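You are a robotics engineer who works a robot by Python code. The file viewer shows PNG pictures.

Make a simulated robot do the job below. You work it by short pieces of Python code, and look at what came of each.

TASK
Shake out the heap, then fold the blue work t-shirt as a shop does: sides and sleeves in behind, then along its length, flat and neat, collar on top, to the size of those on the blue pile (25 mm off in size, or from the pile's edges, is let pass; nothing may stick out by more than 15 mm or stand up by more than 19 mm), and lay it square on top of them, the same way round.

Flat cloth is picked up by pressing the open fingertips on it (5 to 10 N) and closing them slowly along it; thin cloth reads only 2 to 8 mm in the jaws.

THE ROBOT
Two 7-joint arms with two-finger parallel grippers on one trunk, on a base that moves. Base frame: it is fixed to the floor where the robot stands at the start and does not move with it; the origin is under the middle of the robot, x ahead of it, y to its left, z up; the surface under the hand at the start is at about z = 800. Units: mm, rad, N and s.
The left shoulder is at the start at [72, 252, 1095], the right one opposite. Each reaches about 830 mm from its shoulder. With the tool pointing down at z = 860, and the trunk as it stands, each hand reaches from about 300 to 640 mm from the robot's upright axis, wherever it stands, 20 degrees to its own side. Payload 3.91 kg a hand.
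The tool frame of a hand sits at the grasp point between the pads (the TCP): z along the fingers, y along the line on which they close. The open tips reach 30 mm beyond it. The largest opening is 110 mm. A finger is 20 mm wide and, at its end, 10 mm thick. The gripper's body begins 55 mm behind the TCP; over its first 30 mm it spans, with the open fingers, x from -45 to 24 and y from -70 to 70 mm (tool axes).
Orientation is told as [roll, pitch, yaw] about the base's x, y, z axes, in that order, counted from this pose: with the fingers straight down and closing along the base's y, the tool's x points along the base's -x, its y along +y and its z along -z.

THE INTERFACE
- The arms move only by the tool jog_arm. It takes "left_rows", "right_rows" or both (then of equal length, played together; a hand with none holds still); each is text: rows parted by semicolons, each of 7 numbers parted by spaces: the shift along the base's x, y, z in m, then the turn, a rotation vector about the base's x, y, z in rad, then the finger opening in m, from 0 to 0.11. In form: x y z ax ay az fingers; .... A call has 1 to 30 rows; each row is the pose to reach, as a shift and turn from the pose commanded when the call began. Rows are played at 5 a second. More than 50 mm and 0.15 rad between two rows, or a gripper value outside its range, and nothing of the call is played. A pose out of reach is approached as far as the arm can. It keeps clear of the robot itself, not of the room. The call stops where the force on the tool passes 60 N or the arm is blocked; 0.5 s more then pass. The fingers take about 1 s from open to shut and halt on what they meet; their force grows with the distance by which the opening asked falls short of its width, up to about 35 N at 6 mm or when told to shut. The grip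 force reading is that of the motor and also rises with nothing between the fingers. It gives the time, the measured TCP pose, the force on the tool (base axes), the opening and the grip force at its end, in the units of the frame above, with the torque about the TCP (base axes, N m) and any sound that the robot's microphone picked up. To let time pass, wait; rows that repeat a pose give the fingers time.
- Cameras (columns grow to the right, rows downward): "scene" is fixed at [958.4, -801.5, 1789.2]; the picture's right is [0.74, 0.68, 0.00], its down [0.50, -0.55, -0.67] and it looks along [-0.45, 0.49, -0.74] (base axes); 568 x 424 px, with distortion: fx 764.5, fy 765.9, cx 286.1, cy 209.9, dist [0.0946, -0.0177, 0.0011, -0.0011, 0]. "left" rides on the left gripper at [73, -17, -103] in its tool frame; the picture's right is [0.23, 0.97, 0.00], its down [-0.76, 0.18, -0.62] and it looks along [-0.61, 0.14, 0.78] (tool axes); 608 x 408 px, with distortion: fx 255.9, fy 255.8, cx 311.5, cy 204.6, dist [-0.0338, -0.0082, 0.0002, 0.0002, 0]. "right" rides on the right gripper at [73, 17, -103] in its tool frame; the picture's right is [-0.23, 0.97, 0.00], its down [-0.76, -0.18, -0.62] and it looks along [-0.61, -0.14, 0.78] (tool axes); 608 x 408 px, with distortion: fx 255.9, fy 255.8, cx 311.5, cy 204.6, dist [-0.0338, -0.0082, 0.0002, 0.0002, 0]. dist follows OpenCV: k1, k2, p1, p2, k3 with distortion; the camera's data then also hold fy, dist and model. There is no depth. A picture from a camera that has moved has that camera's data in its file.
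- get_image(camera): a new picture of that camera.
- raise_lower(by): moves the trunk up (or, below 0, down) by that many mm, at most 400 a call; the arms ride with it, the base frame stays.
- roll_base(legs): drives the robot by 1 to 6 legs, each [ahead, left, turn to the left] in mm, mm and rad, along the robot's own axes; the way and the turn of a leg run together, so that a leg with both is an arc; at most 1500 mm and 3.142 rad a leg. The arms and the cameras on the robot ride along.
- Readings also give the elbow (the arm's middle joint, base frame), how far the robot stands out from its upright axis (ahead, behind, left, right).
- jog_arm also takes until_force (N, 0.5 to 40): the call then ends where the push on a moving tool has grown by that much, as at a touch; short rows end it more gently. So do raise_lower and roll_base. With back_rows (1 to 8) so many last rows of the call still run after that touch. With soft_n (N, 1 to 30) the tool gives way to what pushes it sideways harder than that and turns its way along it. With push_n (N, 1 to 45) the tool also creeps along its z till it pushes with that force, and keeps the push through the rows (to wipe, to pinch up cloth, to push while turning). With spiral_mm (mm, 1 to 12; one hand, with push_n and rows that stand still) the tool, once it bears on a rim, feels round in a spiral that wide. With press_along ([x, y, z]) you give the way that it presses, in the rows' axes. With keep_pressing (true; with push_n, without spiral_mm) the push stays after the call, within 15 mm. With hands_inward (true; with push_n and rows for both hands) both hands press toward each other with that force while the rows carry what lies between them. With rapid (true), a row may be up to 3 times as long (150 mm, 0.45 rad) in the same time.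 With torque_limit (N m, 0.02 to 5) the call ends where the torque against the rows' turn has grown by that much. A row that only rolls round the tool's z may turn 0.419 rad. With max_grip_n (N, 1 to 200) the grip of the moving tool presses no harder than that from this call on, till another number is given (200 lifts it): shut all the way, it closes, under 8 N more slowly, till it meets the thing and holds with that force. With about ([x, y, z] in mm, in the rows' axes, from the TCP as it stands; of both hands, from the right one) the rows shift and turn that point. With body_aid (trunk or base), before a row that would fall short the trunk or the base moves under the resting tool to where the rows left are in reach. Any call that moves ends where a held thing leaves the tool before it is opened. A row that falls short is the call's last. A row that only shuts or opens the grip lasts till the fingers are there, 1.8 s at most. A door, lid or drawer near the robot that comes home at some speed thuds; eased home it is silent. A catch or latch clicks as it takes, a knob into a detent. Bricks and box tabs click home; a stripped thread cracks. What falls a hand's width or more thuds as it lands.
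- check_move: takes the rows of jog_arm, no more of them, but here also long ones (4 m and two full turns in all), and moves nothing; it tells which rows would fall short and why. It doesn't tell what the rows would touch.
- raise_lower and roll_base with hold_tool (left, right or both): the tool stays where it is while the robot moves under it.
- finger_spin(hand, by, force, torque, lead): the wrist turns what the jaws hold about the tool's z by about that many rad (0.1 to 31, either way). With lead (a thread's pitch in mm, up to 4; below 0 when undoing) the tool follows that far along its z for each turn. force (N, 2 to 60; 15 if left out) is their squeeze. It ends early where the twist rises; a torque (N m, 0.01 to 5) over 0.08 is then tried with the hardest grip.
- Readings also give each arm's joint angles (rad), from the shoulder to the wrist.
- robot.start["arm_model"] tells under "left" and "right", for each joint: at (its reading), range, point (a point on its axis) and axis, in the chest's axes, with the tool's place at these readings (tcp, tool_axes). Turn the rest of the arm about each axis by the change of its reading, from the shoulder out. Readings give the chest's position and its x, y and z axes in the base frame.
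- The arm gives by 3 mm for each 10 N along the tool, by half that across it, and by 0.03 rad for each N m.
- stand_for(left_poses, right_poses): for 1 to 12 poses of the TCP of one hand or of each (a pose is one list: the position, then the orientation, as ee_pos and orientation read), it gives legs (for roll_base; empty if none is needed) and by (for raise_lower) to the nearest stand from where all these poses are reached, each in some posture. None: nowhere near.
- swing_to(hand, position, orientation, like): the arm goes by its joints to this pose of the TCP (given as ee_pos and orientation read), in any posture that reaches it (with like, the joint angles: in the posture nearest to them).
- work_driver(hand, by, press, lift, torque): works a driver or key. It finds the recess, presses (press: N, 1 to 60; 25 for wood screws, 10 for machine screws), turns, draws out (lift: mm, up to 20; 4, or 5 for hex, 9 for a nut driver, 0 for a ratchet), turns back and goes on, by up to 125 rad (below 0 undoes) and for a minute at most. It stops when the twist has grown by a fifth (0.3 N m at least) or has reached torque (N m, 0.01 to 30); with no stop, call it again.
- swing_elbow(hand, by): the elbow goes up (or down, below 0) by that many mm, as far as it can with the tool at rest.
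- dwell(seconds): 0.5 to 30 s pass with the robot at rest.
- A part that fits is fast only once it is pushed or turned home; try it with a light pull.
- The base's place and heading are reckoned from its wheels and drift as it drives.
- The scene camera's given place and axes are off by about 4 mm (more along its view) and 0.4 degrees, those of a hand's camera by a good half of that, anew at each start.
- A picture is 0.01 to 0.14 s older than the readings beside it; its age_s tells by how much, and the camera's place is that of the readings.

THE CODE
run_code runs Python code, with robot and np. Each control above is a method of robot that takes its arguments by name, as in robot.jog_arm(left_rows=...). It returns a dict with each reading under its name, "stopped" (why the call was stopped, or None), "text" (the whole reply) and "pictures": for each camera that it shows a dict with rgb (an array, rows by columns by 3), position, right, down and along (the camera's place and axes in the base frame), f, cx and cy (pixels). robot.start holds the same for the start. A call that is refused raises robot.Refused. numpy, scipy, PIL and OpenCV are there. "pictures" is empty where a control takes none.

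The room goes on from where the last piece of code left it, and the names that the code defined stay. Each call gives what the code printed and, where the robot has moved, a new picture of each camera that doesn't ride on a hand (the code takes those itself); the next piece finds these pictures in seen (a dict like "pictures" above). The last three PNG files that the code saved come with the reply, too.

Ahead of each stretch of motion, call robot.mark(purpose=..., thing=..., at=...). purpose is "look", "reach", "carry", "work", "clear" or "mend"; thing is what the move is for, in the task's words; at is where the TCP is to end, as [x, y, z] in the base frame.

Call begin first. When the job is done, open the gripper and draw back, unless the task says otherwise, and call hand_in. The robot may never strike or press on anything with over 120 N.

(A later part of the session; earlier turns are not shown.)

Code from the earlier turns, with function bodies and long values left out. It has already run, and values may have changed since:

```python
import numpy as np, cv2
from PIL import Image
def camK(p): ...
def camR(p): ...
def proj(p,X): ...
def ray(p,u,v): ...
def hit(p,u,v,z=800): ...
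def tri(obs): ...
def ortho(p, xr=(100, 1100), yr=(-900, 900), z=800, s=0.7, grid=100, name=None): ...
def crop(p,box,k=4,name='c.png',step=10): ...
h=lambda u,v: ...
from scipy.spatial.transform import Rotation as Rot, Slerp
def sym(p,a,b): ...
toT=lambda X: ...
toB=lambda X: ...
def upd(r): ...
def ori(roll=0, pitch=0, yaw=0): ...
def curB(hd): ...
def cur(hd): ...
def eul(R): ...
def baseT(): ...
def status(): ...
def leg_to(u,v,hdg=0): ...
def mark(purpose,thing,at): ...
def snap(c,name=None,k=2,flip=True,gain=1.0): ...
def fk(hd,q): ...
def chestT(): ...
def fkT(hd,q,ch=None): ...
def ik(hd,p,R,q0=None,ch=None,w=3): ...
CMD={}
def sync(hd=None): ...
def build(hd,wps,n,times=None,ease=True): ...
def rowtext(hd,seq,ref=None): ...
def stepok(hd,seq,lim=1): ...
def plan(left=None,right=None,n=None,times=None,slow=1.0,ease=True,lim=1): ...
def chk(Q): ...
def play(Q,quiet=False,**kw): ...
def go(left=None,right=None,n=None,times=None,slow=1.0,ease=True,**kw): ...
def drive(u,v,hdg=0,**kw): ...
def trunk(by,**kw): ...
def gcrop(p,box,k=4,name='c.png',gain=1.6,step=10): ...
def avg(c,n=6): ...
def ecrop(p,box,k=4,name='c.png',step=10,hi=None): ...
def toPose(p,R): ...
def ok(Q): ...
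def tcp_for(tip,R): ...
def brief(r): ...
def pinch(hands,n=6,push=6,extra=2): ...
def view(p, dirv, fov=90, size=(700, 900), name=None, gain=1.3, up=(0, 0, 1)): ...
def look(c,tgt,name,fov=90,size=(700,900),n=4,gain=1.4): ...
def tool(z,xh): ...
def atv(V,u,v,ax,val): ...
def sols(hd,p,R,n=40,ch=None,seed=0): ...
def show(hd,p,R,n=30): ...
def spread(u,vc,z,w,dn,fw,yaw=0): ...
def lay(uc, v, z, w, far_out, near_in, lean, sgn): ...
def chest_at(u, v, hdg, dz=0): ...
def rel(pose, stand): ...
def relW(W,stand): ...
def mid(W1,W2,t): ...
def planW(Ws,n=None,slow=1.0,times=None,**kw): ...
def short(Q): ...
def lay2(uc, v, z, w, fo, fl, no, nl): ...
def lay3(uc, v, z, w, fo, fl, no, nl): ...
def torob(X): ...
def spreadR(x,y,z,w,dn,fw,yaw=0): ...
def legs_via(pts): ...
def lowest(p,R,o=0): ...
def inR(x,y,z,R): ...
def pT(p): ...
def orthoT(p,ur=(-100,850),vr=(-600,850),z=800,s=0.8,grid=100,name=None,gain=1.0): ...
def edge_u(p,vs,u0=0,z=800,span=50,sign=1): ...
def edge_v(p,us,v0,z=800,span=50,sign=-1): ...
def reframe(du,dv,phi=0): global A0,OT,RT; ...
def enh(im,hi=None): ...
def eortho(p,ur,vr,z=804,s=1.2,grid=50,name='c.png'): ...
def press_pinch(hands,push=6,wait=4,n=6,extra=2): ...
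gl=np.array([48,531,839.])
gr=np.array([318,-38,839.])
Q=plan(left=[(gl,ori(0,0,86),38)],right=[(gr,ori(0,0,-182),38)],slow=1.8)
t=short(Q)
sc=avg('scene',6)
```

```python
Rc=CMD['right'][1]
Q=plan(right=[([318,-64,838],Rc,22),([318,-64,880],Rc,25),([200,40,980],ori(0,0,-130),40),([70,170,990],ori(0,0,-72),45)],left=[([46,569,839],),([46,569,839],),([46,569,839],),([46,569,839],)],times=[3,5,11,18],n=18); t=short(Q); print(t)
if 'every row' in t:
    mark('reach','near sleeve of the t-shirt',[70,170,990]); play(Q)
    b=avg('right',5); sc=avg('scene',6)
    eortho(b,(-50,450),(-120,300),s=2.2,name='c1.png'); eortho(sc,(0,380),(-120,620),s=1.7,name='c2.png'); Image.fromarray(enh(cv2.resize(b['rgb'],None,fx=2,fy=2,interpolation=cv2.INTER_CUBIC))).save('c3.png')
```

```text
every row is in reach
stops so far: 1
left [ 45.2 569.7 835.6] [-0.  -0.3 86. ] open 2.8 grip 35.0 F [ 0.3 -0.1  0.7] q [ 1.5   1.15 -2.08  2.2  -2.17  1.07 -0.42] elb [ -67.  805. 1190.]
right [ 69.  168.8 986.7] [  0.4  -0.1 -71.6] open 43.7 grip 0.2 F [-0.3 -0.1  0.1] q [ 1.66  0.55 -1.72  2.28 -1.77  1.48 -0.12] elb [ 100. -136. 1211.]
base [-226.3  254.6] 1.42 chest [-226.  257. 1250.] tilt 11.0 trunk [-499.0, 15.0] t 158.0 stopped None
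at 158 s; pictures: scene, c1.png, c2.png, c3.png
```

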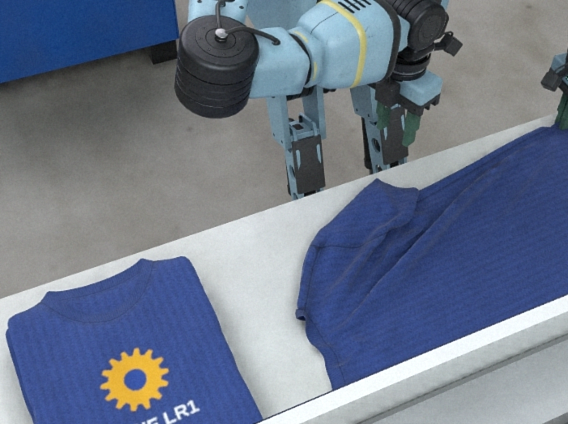

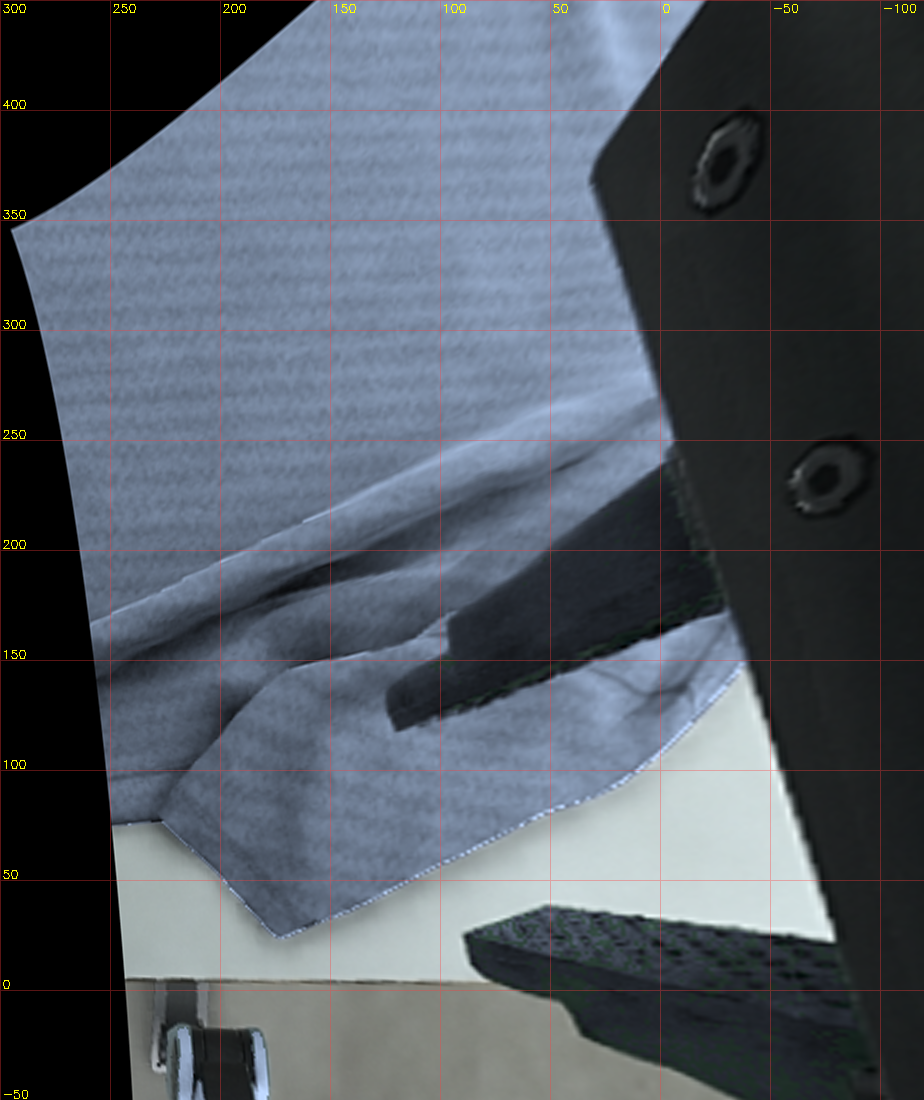

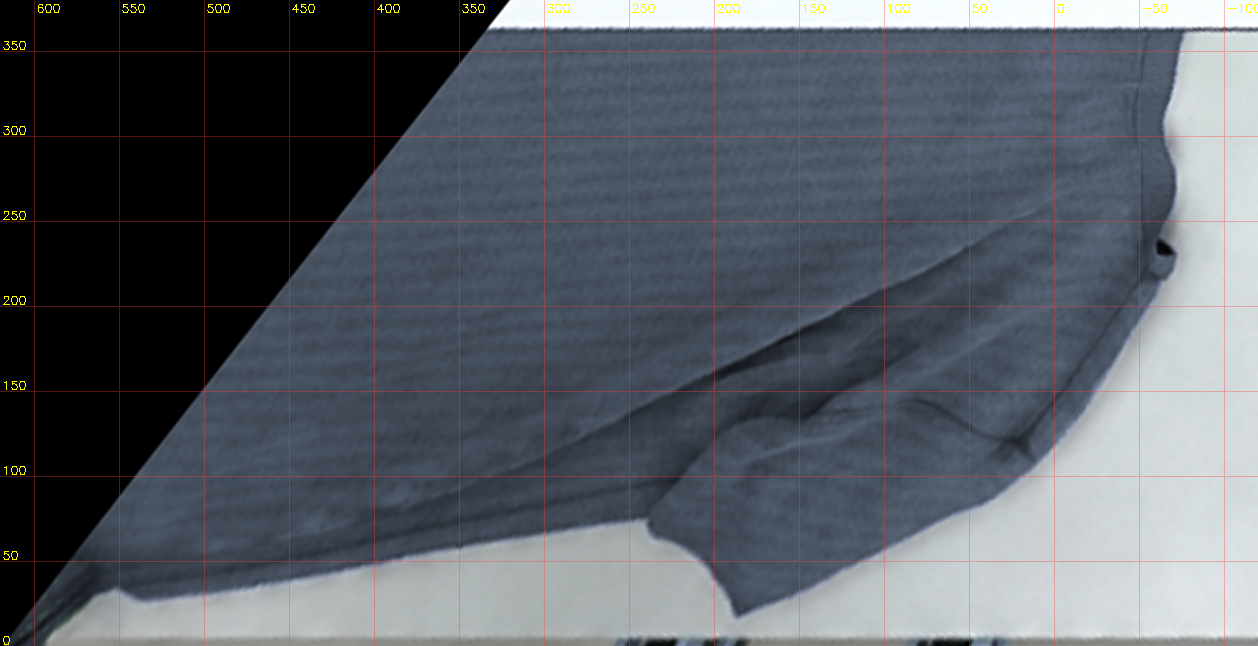

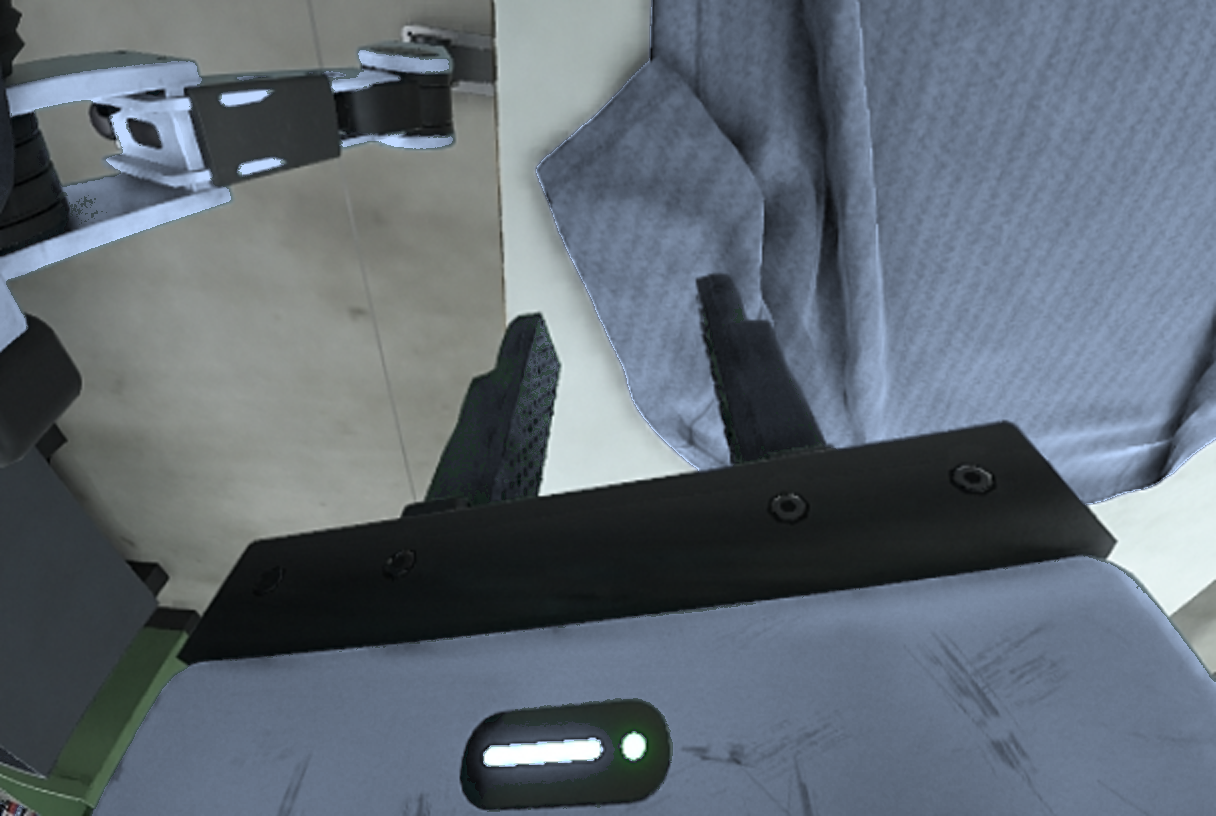

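```python
gr=np.array([39,159,839.]); Rg=ori(0,0,-66)
Q=plan(right=[(gr,Rg,38)],slow=1.7); t=short(Q); print(t)
print(short(plan(right=[(gr,Rg,38),([-10,100,850],ori(0,0,-95)),([-45,50,850],ori(0,0,-115))],n=12)))
if 'every row' in t:
    mark('reach','near sleeve of the t-shirt',gr); play(Q,quiet=True)
    press_pinch(['right'],wait=3,n=5,extra=1)
    snap('right','right.png',gain=1.5)
```

```text
every row is in reach
every row is in reach
stops so far: 1
stops so far: 1
left [ 45.2 569.8 835.6] [-0.1 -0.3 86. ] open 2.8 grip 34.6 F [ 0.4 -0.2  0.7] q [ 1.49  1.14 -2.09  2.2  -2.17  1.06 -0.42] elb [ -67.  805. 1190.]
right [ 37.8 158.6 836.3] [  0.8   0.  -65.6] open 3.0 grip 34.6 F [0.3 0.1 5.9] q [ 1.38  0.52 -1.97  2.15 -2.2   1.3  -0.19] elb [  78. -131. 1126.]
base [-226.3  254.6] 1.42 chest [-227.  257. 1251.] tilt 10.7 trunk [-499.0, 15.0] t 162.6 stopped None
at 163 s; pictures: scene, right.png
```

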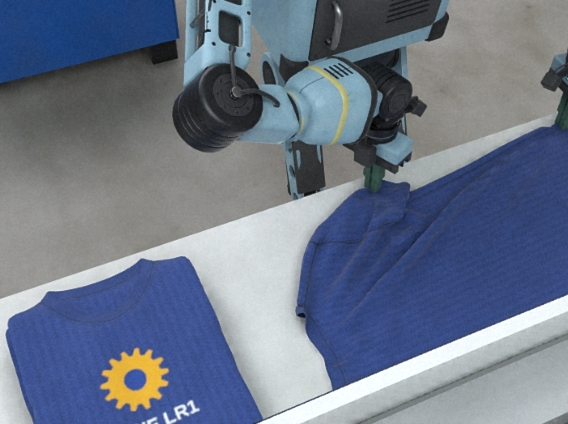

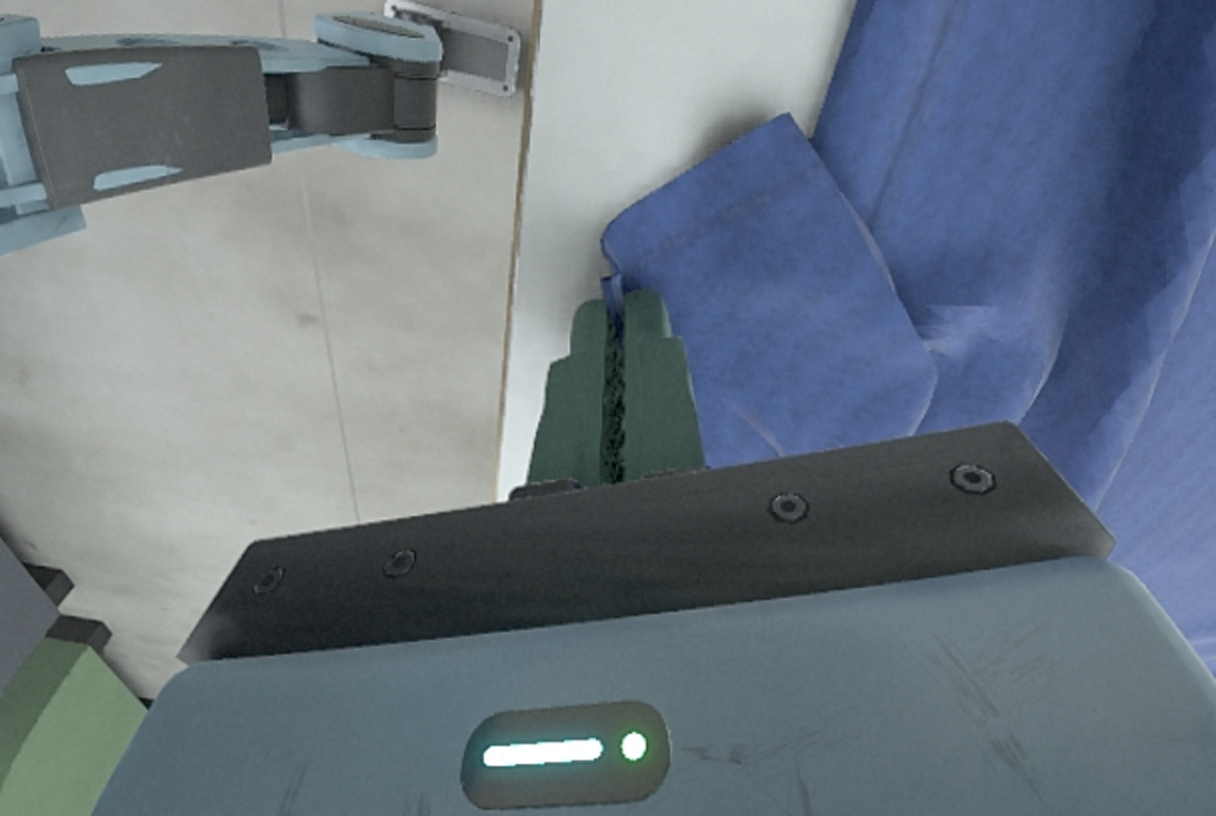

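```python
H=np.array([235,-65.])
def arc(a,r,z): return [H[0]-r*np.cos(np.radians(a)),H[1]+r*np.sin(np.radians(a)),z]
Q=plan(right=[(arc(44,298,862),ori(0,0,-60)),(arc(35,300,865),ori(0,0,-47)),(arc(26,302,850),ori(0,0,-35))],n=9); t=short(Q); print(t)
if 'every row' in t:
    mark('work','spread the near sleeve',arc(26,302,850)); play(Q)
    sc=avg('scene',6); eortho(sc,(-120,380),(-120,620),s=1.7,name='c2.png'); snap('right','right.png',gain=1.5)
```

```text
every row is in reach
stops so far: 1
left [ 45.4 569.8 835.8] [-0.1 -0.3 86. ] open 2.8 grip 34.9 F [ 0.3 -0.4  0.6] q [ 1.49  1.14 -2.09  2.2  -2.17  1.06 -0.42] elb [ -67.  805. 1191.]
right [-36.3  67.1 848.5] [ -0.4   0.  -35.3] open 3.0 grip 34.4 F [ 0.2  0.6 -0.1] q [ 1.44  0.79 -2.2   2.45 -2.4   1.27 -0.64] elb [  36. -210. 1152.]
base [-226.4  254.7] 1.42 chest [-227.  257. 1251.] tilt 10.7 trunk [-499.0, 15.0] t 164.8 stopped None
at 165 s; pictures: scene, c2.png, right.png
```

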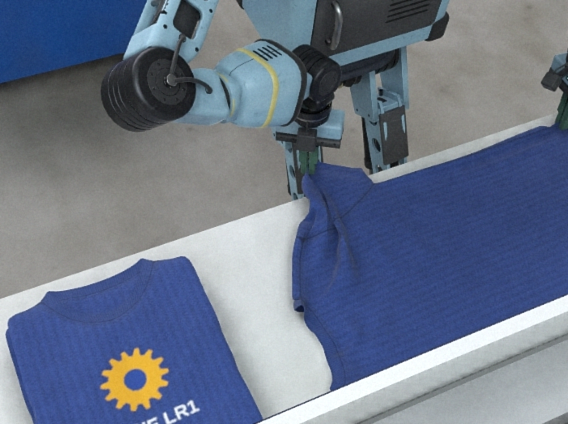

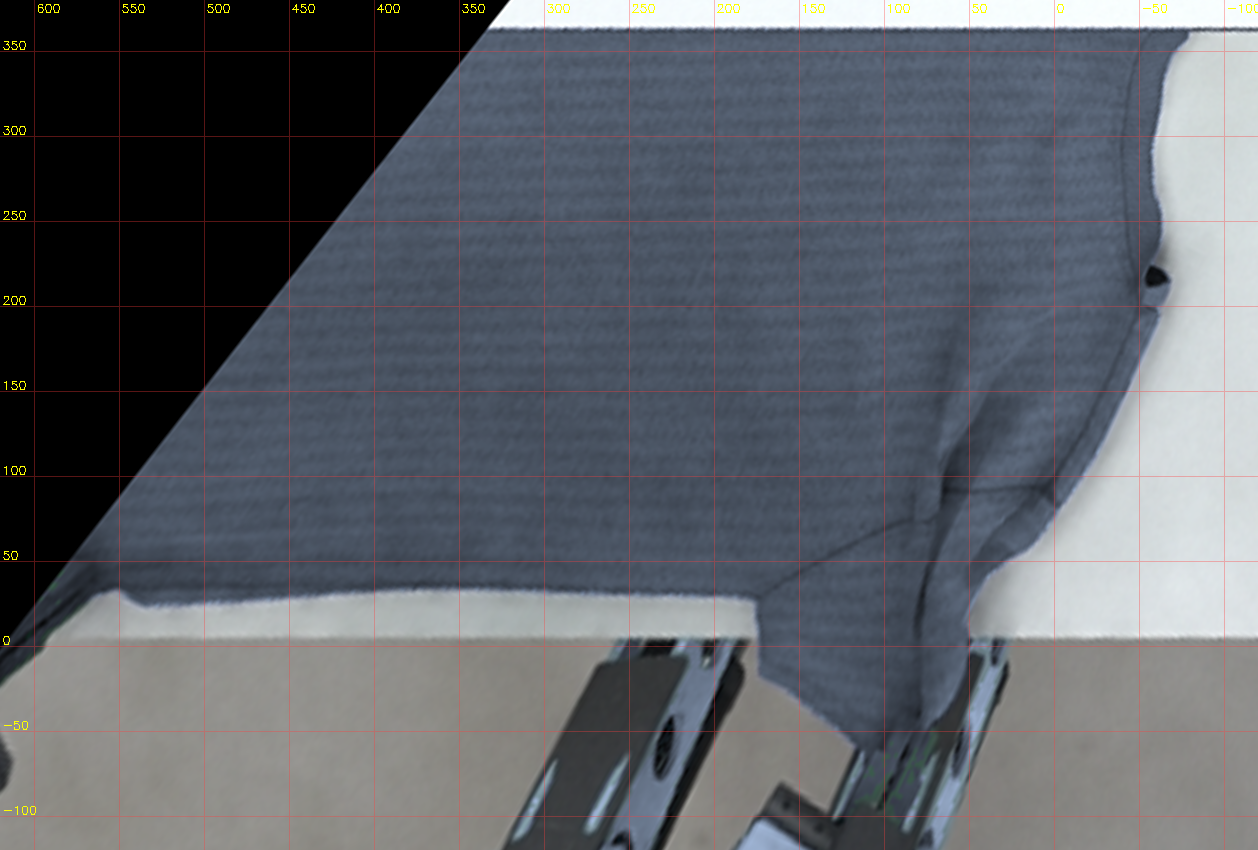

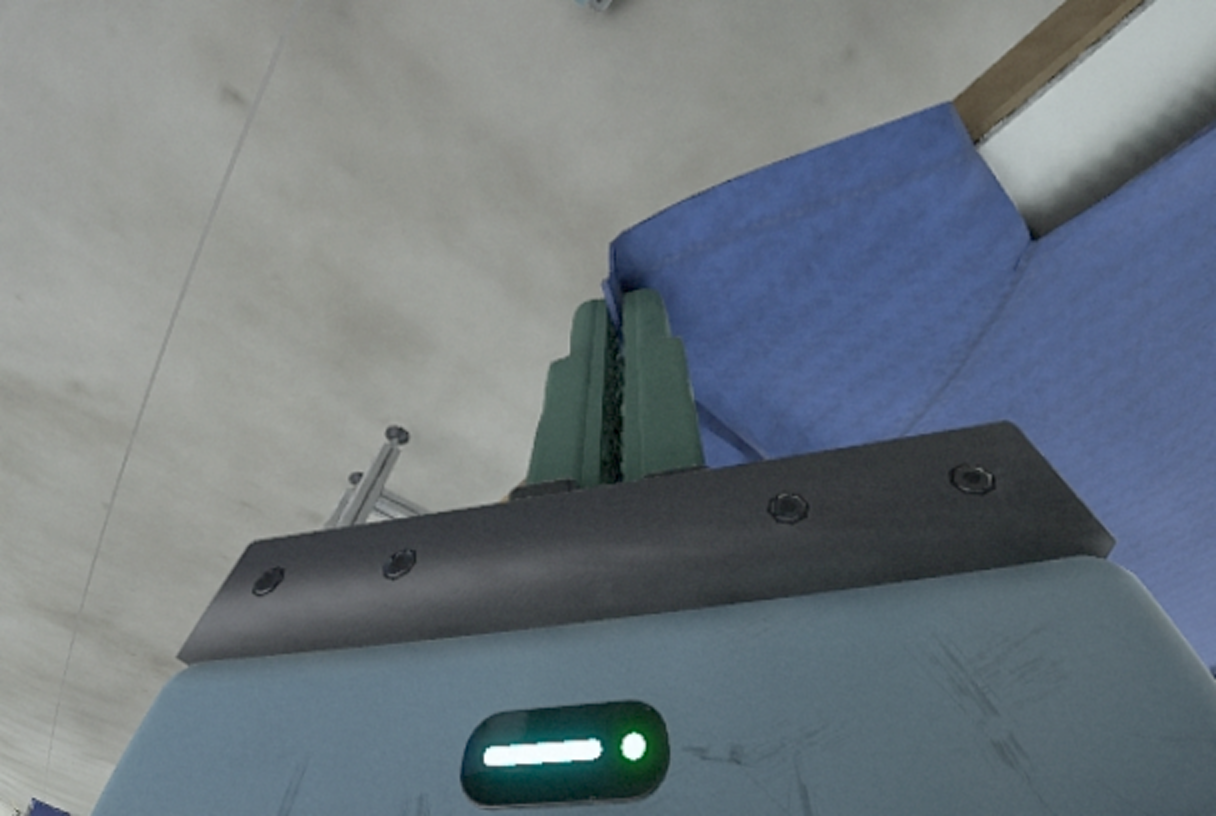

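```python
def lean(yaw,dirv,ang):
    # tool down with that yaw, fingers leaning by ang toward the level direction dirv
    d=np.array([dirv[0],dirv[1],0.]);d/=np.linalg.norm(d); ax=np.cross([0,0,-1.],d)
    return Rot.from_rotvec(ax*np.radians(ang)).as_matrix()@ori(0,0,yaw)
def tip(hd):
    p,R,_=CMD[hd]; return p+30*R[:,2]
def foldseq(hd,t0,t1,R1,hgt,ths,R0=None,vs=None):
    R0=CMD[hd][1] if R0 is None else R0; sl=Slerp([0,1],Rot.from_matrix([R0,R1])); out=[]
    t0=np.array(t0,float);t1=np.array(t1,float)
    for th in ths:
        s=(1-np.cos(np.radians(th)))/2; X=t0+s*(t1-t0); X[2]+=hgt*np.sin(np.radians(th))
        if vs: X[1]=t0[1]+(t1[1]-t0[1])*min(1,th/vs)
        R=sl(min(1,th/170)).as_matrix(); out.append((X-30*R[:,2],R,0))
    return out
tl0,tr0=tip('left'),tip('right'); Rl0,Rr0=CMD['left'][1],CMD['right'][1]; print(tl0,tr0)
tl1=np.array([251,574,815.]); tr1=np.array([335,92,818.])
Rl1=lean(92,(-1,0),42); Rr1=lean(-135,(-.7,.7),35)
ths=np.r_[4,10,np.arange(18,159,8.25),163]
Q={'left':foldseq('left',tl0,tl1,Rl1,94,ths),'right':foldseq('right',tr0,tr1,Rr1,160,ths,vs=50)}
print(len(ths),stepok('left',Q['left']),stepok('right',Q['right']),lowest(*Q['left'][-1][:2]),lowest(*Q['right'][-1][:2]))
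t=short(Q); print(t)
if 'every row' in t:
    mark('work','fold the near side and sleeve in',Q['right'][-1][0]); play(Q)
    sc=avg('scene',6); eortho(sc,(0,380),(-120,620),s=1.7,name='c2.png'); snap('right','right.png',gain=1.5); snap('left','left.png',gain=1.5)
```

```text
[ 46.15781066 569.10952247 809.000615  ] [-36.43580198  67.38808633 820.        ]
21 True True (np.float64(835.7), np.float64(861.5)) (np.float64(859.0), np.float64(895.4))
left hand would fall short: row 21 (row 21: the arm is stretched; short by 7.0 mm and 0.017 rad; the last pose is in reach with the trunk moved by -100.0 mm)
right hand would fall short: row 21 (row 21: the arm is stretched; short by 12.0 mm and 0.035 rad; the last pose is in reach with the trunk moved by -100.0 mm)
at 165 s; pictures: scene
```

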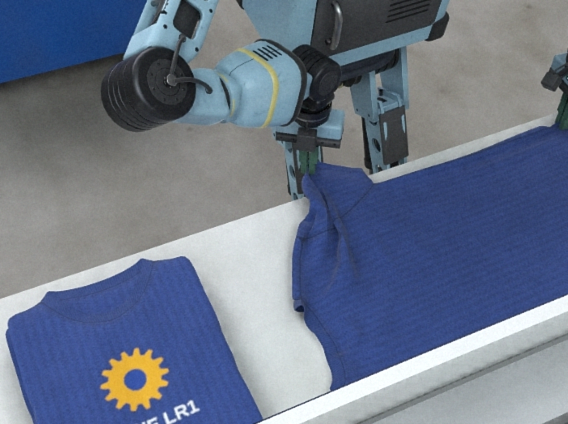

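```python
for al,ar in((30,20),(25,15),(20,10)):
    Rl1=lean(92,(-1,0),al); Rr1=lean(-135,(-.5,.85),ar)
    full=np.r_[ths,172,180]
    Qf={'left':foldseq('left',tl0,tl1+[8,0,-4],Rl1,94,full),'right':foldseq('right',tr0,tr1+[10,0,-4],Rr1,160,full,vs=50)}
    t=short(Qf); print(al,ar,t)
    if 'every row' in t: break
if 'every row' in t:
    Q={'left':foldseq('left',tl0,tl1,Rl1,94,ths),'right':foldseq('right',tr0,tr1,Rr1,160,ths,vs=50)}
    mark('work','fold the near side and sleeve in',Q['right'][-1][0]); play(Q)
    sc=avg('scene',6); eortho(sc,(0,380),(-120,620),s=1.7,name='c2.png'); snap('right','right.png',gain=1.5); snap('left','left.png',gain=1.5)
```

```text
30 20 right hand would fall short: rows 3-4 (row 3: joint 4 at its end; short by 9.0 mm and 0.035 rad; another posture of the arm reaches the last pose)
25 15 right hand would fall short: rows 3-4 (row 3: joint 4 at its end; short by 12.0 mm and 0.035 rad; another posture of the arm reaches the last pose)
20 10 right hand would fall short: rows 3-5 (row 3: joint 4 at its end; short by 16.0 mm and 0.052 rad; another posture of the arm reaches the last pose)
at 165 s; pictures: scene
```

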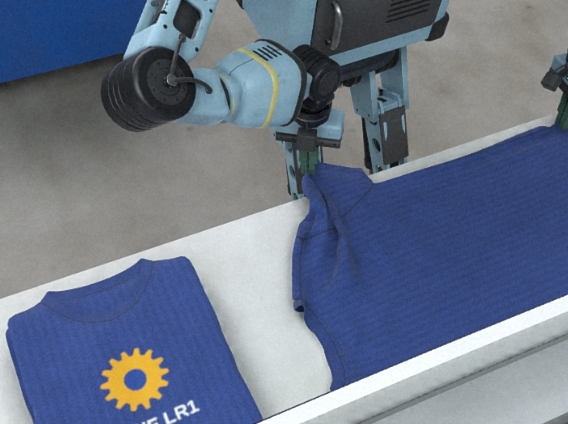

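```python
def foldseq2(t0,t1,Rf,hgt,ths,vs=None):
    out=[]; t0=np.array(t0,float);t1=np.array(t1,float)
    for th in ths:
        s=(1-np.cos(np.radians(th)))/2; X=t0+s*(t1-t0); X[2]+=hgt*np.sin(np.radians(th))
        if vs: X[1]=t0[1]+(t1[1]-t0[1])*min(1,th/vs)
        R=Rf(th); out.append((X-30*R[:,2],R,0))
    return out
RfL=lambda th:lean(np.interp(th,[0,170],[86,92]),(-1,0),np.interp(th,[0,150],[0,30]))
RfR=lambda th:lean(np.interp(th,[0,20,165],[-35,-37,-135]),(-1,np.interp(th,[60,170],[0,1.6])),np.interp(th,[0,26,170],[0,20,20]))
Qf={'left':foldseq2(tl0,tl1+[8,0,-4],RfL,94,full),'right':foldseq2(tr0,tr1+[10,0,-4],RfR,160,full,vs=50)}
t=short(Qf); print(t,stepok('left',Qf['left']),stepok('right',Qf['right']))
if 'every row' in t:
    Q={'left':foldseq2(tl0,tl1,RfL,94,ths),'right':foldseq2(tr0,tr1,RfR,160,ths,vs=50)}
    mark('work','fold the near side and sleeve in',Q['right'][-1][0]); play(Q)
    sc=avg('scene',6); eortho(sc,(0,380),(-120,620),s=1.7,name='c2.png'); snap('right','right.png',gain=1.5); snap('left','left.png',gain=1.5)
```

```text
every row is in reach True True
stops so far: 1
left [261.  575.3 865.2] [30.2 -0.8 91.5] open 2.5 grip 35.6 F [ 0.4  0.2 -0.7] q [ 1.52  0.46 -1.9   0.81 -1.25  1.61 -1.24] elb [  85.  637. 1163.]
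right [333.2  83.  891.8] [ -20.     4.5 -134.3] open 3.0 grip 35.0 F [-0.  -0.7  0.3] q [ 1.58  0.42 -1.84  0.94 -1.12  1.23 -0.39] elb [ 110.  -97. 1181.]
base [-226.3  254.6] 1.42 chest [-226.  257. 1250.] tilt 10.9 trunk [-499.0, 15.0] t 169.5 stopped None
at 170 s; pictures: scene, c2.png, right.png, left.png
```

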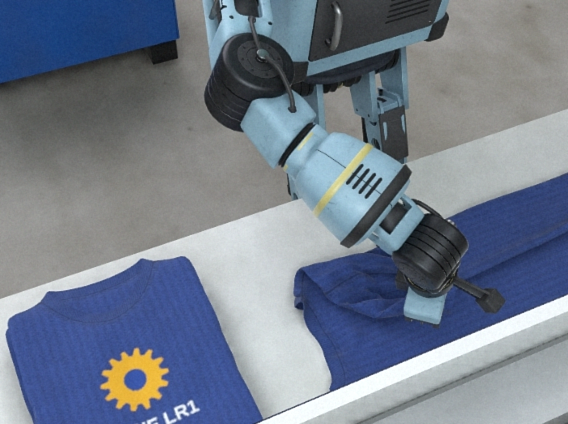

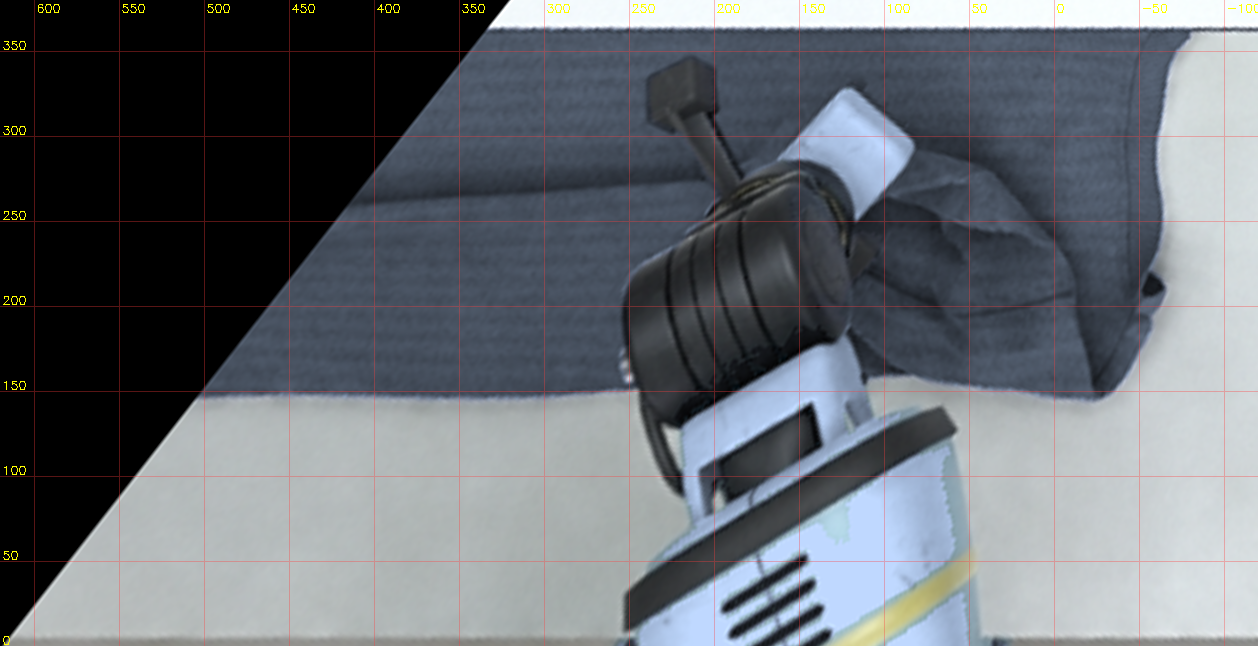

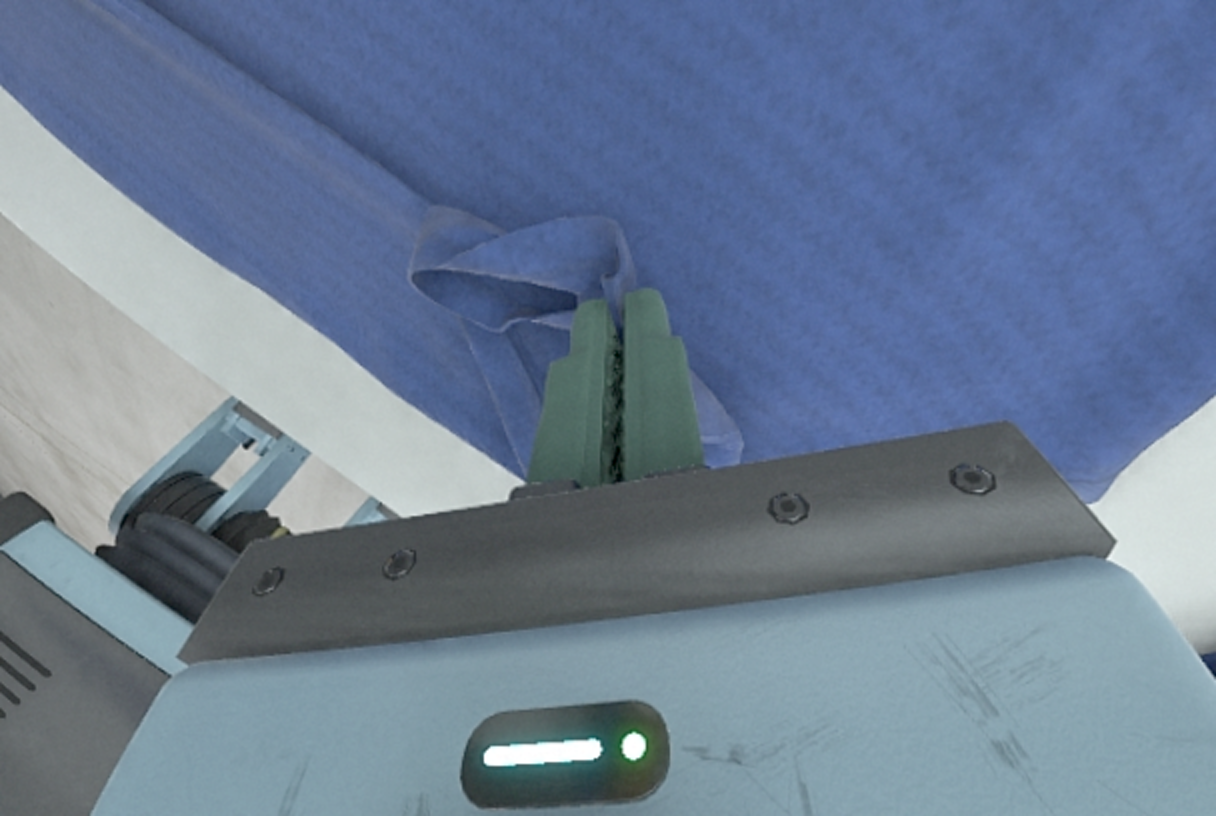

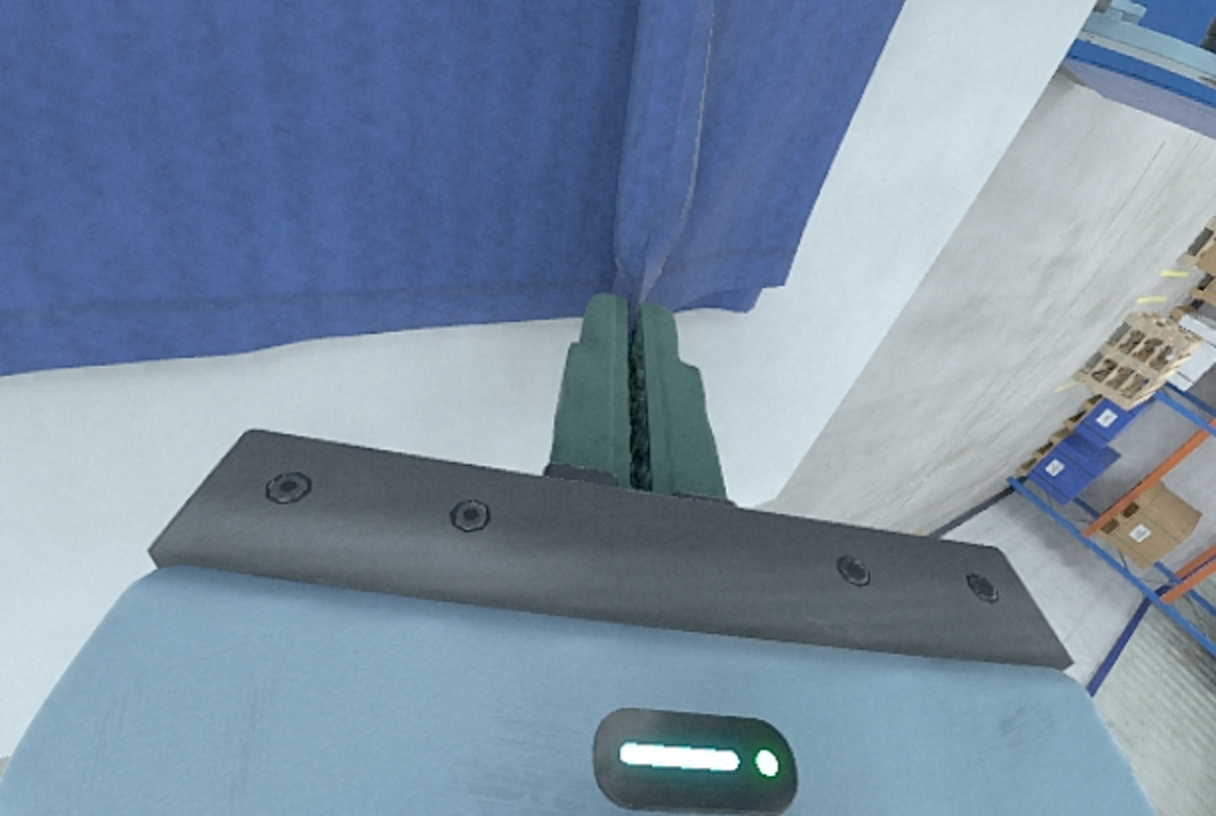

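```python
def tp(X,R,o=None): return (np.array(X,float)-30*R[:,2],R,o)
Q=plan(left=[tp([250,576,813],RfL(180))],right=[tp([338,78,840],RfR(170)),tp([340,72,816],RfR(180))],n=6); t=short(Q); print(t)
if 'every row' in t:
    mark('work','fold the near side and sleeve in',Q['right'][-1][0]); play(Q)
    sc=avg('scene',6); ecrop(sc,(285,200,480,395),5,'c2.png'); b=snap('right'); Image.fromarray(enh(cv2.resize(b['rgb'],None,fx=2,fy=2,interpolation=cv2.INTER_CUBIC))).save('c3.png'); snap('left','left.png',gain=1.5)
```

```text
every row is in reach
stops so far: 1
left [264.3 576.7 837.5] [30.4 -0.7 91.7] open 2.5 grip 35.4 F [ 0.  -0.3  4.8] q [ 1.45  0.38 -1.9   0.63 -1.26  1.6  -1.34] elb [  87.  612. 1141.]
right [344.4  63.2 843.8] [ -20.     4.7 -136. ] open 3.0 grip 35.3 F [-0.2  0.9  4.3] q [ 1.47  0.34 -1.82  0.69 -1.1   1.23 -0.54] elb [ 109.  -71. 1147.]
base [-226.4  254.7] 1.42 chest [-227.  257. 1250.] tilt 10.8 trunk [-499.0, 15.0] t 171.8 stopped None
at 172 s; pictures: scene, c2.png, c3.png, left.png
```

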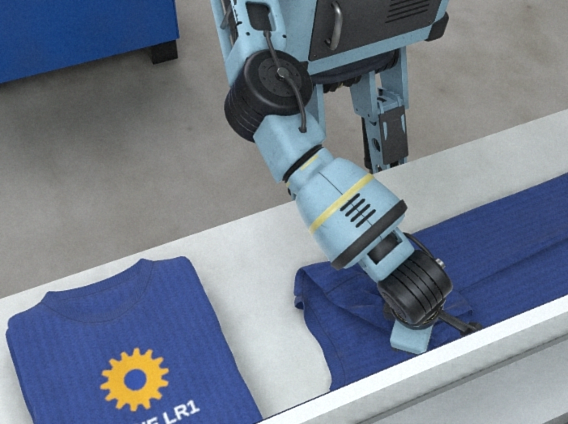

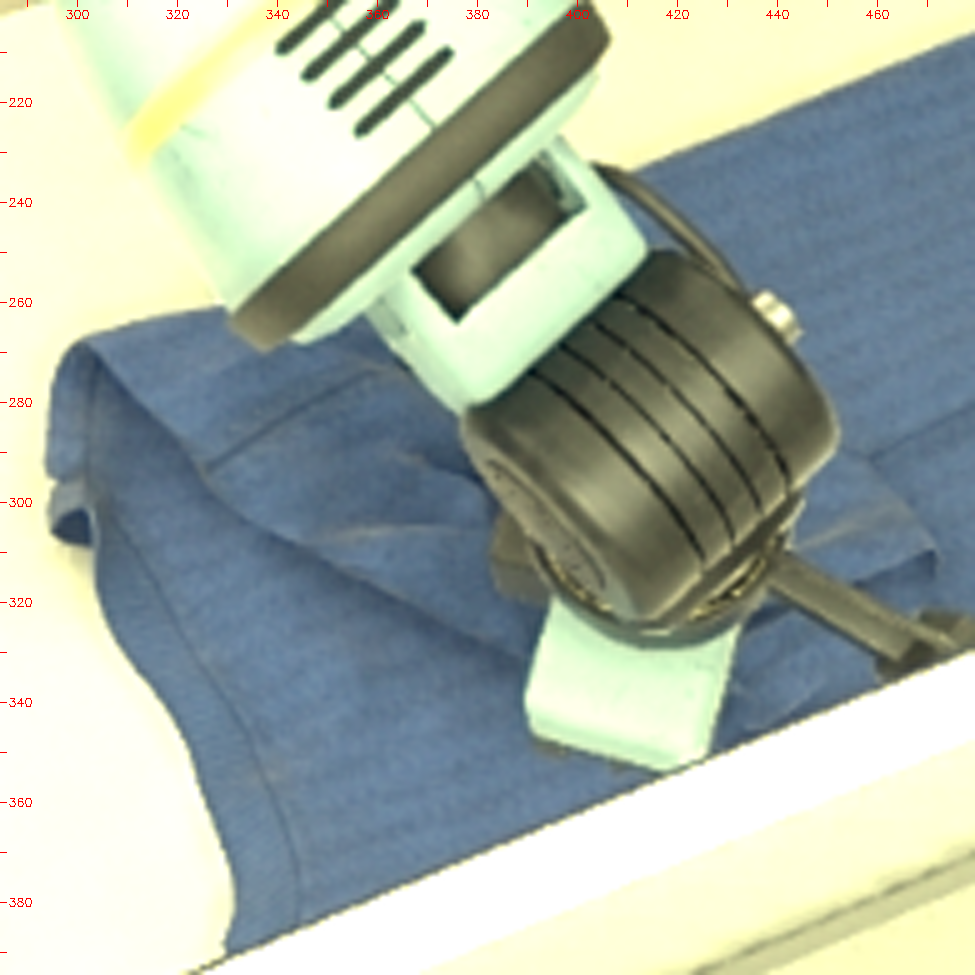

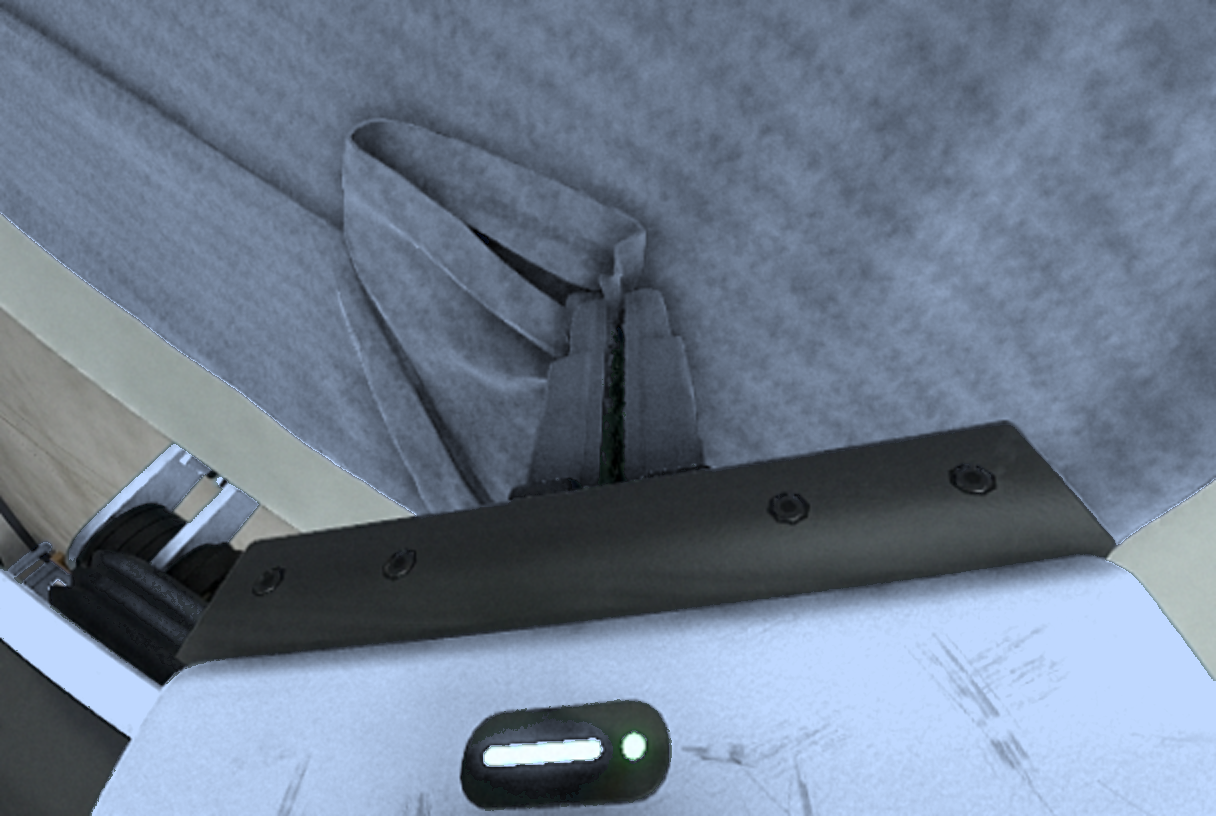

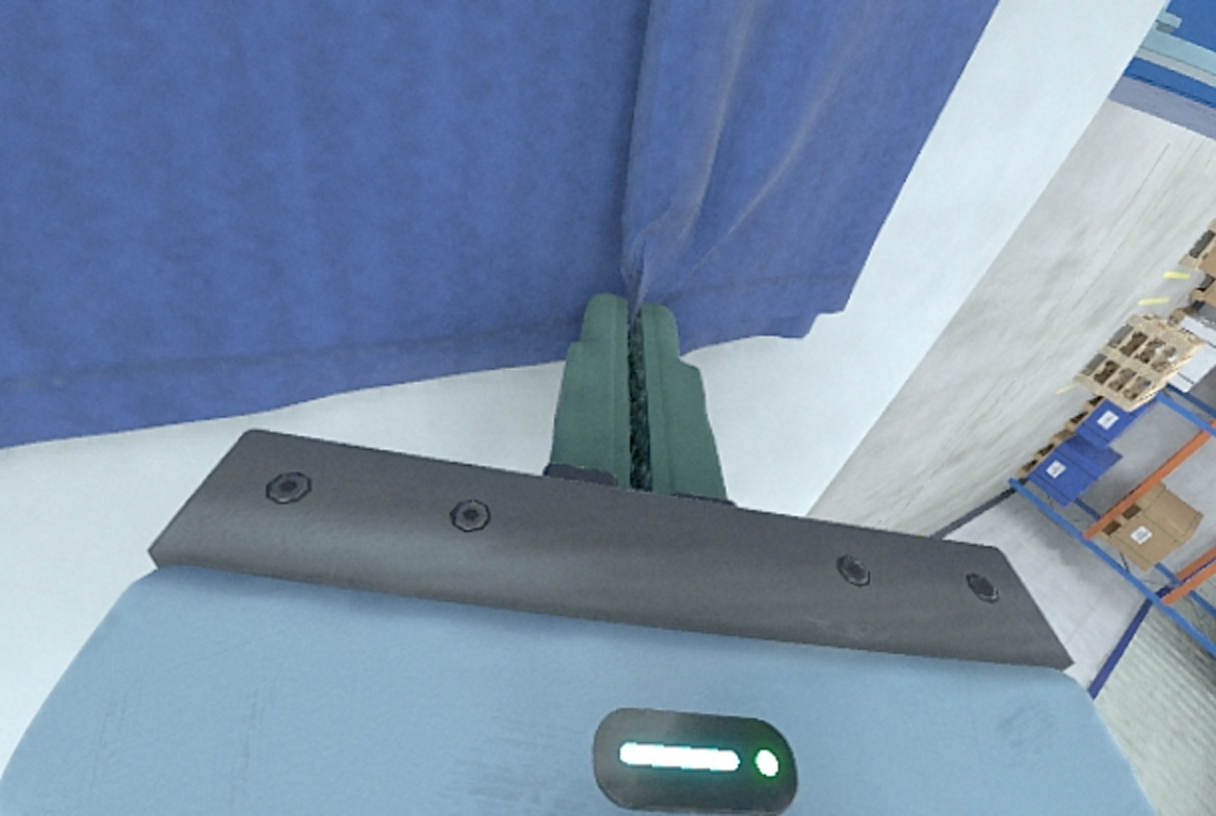

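```python
Rl,Rr_=RfL(180),RfR(180)
mark('work','fold the near side and sleeve in',tp([352,70,820],Rr_)[0])
go(left=[tp([252,577,816],Rl),tp([254,577,816],Rl),tp([254,577,817],Rl,18),tp([254,577,817],Rl,18)],right=[tp([344,71,820],Rr_),tp([352,70,820],Rr_),tp([352,70,821],Rr_,18),tp([352,70,821],Rr_,18)],n=6,times=[1,3,5,6],ease=False,quiet=True)
Q=plan(left=[tp([266,577,850],lean(92,(-1,0),22),20),([250,560,1000],ori(0,0,60),38),([120,520,1250],ori(0,-8,0),38)],right=[tp([358,62,855],lean(-135,(-1,1.6),12),20),([330,50,1000],ori(0,0,-100),38),([120,100,1250],ori(0,-8,0),38)],times=[3,9,20],n=20); t=short(Q); print(t)
if 'every row' in t:
    mark('reach','far sleeve and hem corner',[120,100,1250]); play(Q)
    a=avg('left',6); b=avg('right',6); sc=avg('scene',6)
    eortho(a,(100,700),(-150,650),s=1.5,name='c1.png'); eortho(b,(100,700),(-150,650),s=1.5,name='c2.png'); eortho(sc,(100,380),(-120,620),s=1.7,name='c3.png')
```

```text
stops so far: 1
every row is in reach
stops so far: 1
left [ 119.   521.  1247.2] [ 0.2 -7.8 -0. ] open 38.4 grip 0.1 F [ 0.2 -0.2  0.1] q [ 2.32  1.02 -1.58  2.14 -1.19  1.74 -2.01] elb [ -50.  781. 1352.]
right [ 119.9   99.6 1248.4] [-0.4 -8.1 -0.5] open 38.6 grip 0.1 F [-0.2  0.1 -0.1] q [ 2.37  0.75 -1.62  2.13 -1.14  1.63 -1.74] elb [  19. -196. 1397.]
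base [-226.3  254.6] 1.42 chest [-227.  257. 1251.] tilt 10.7 trunk [-499.0, 15.0] t 180.1 stopped None
at 180 s; pictures: scene, c1.png, c2.png, c3.png
```

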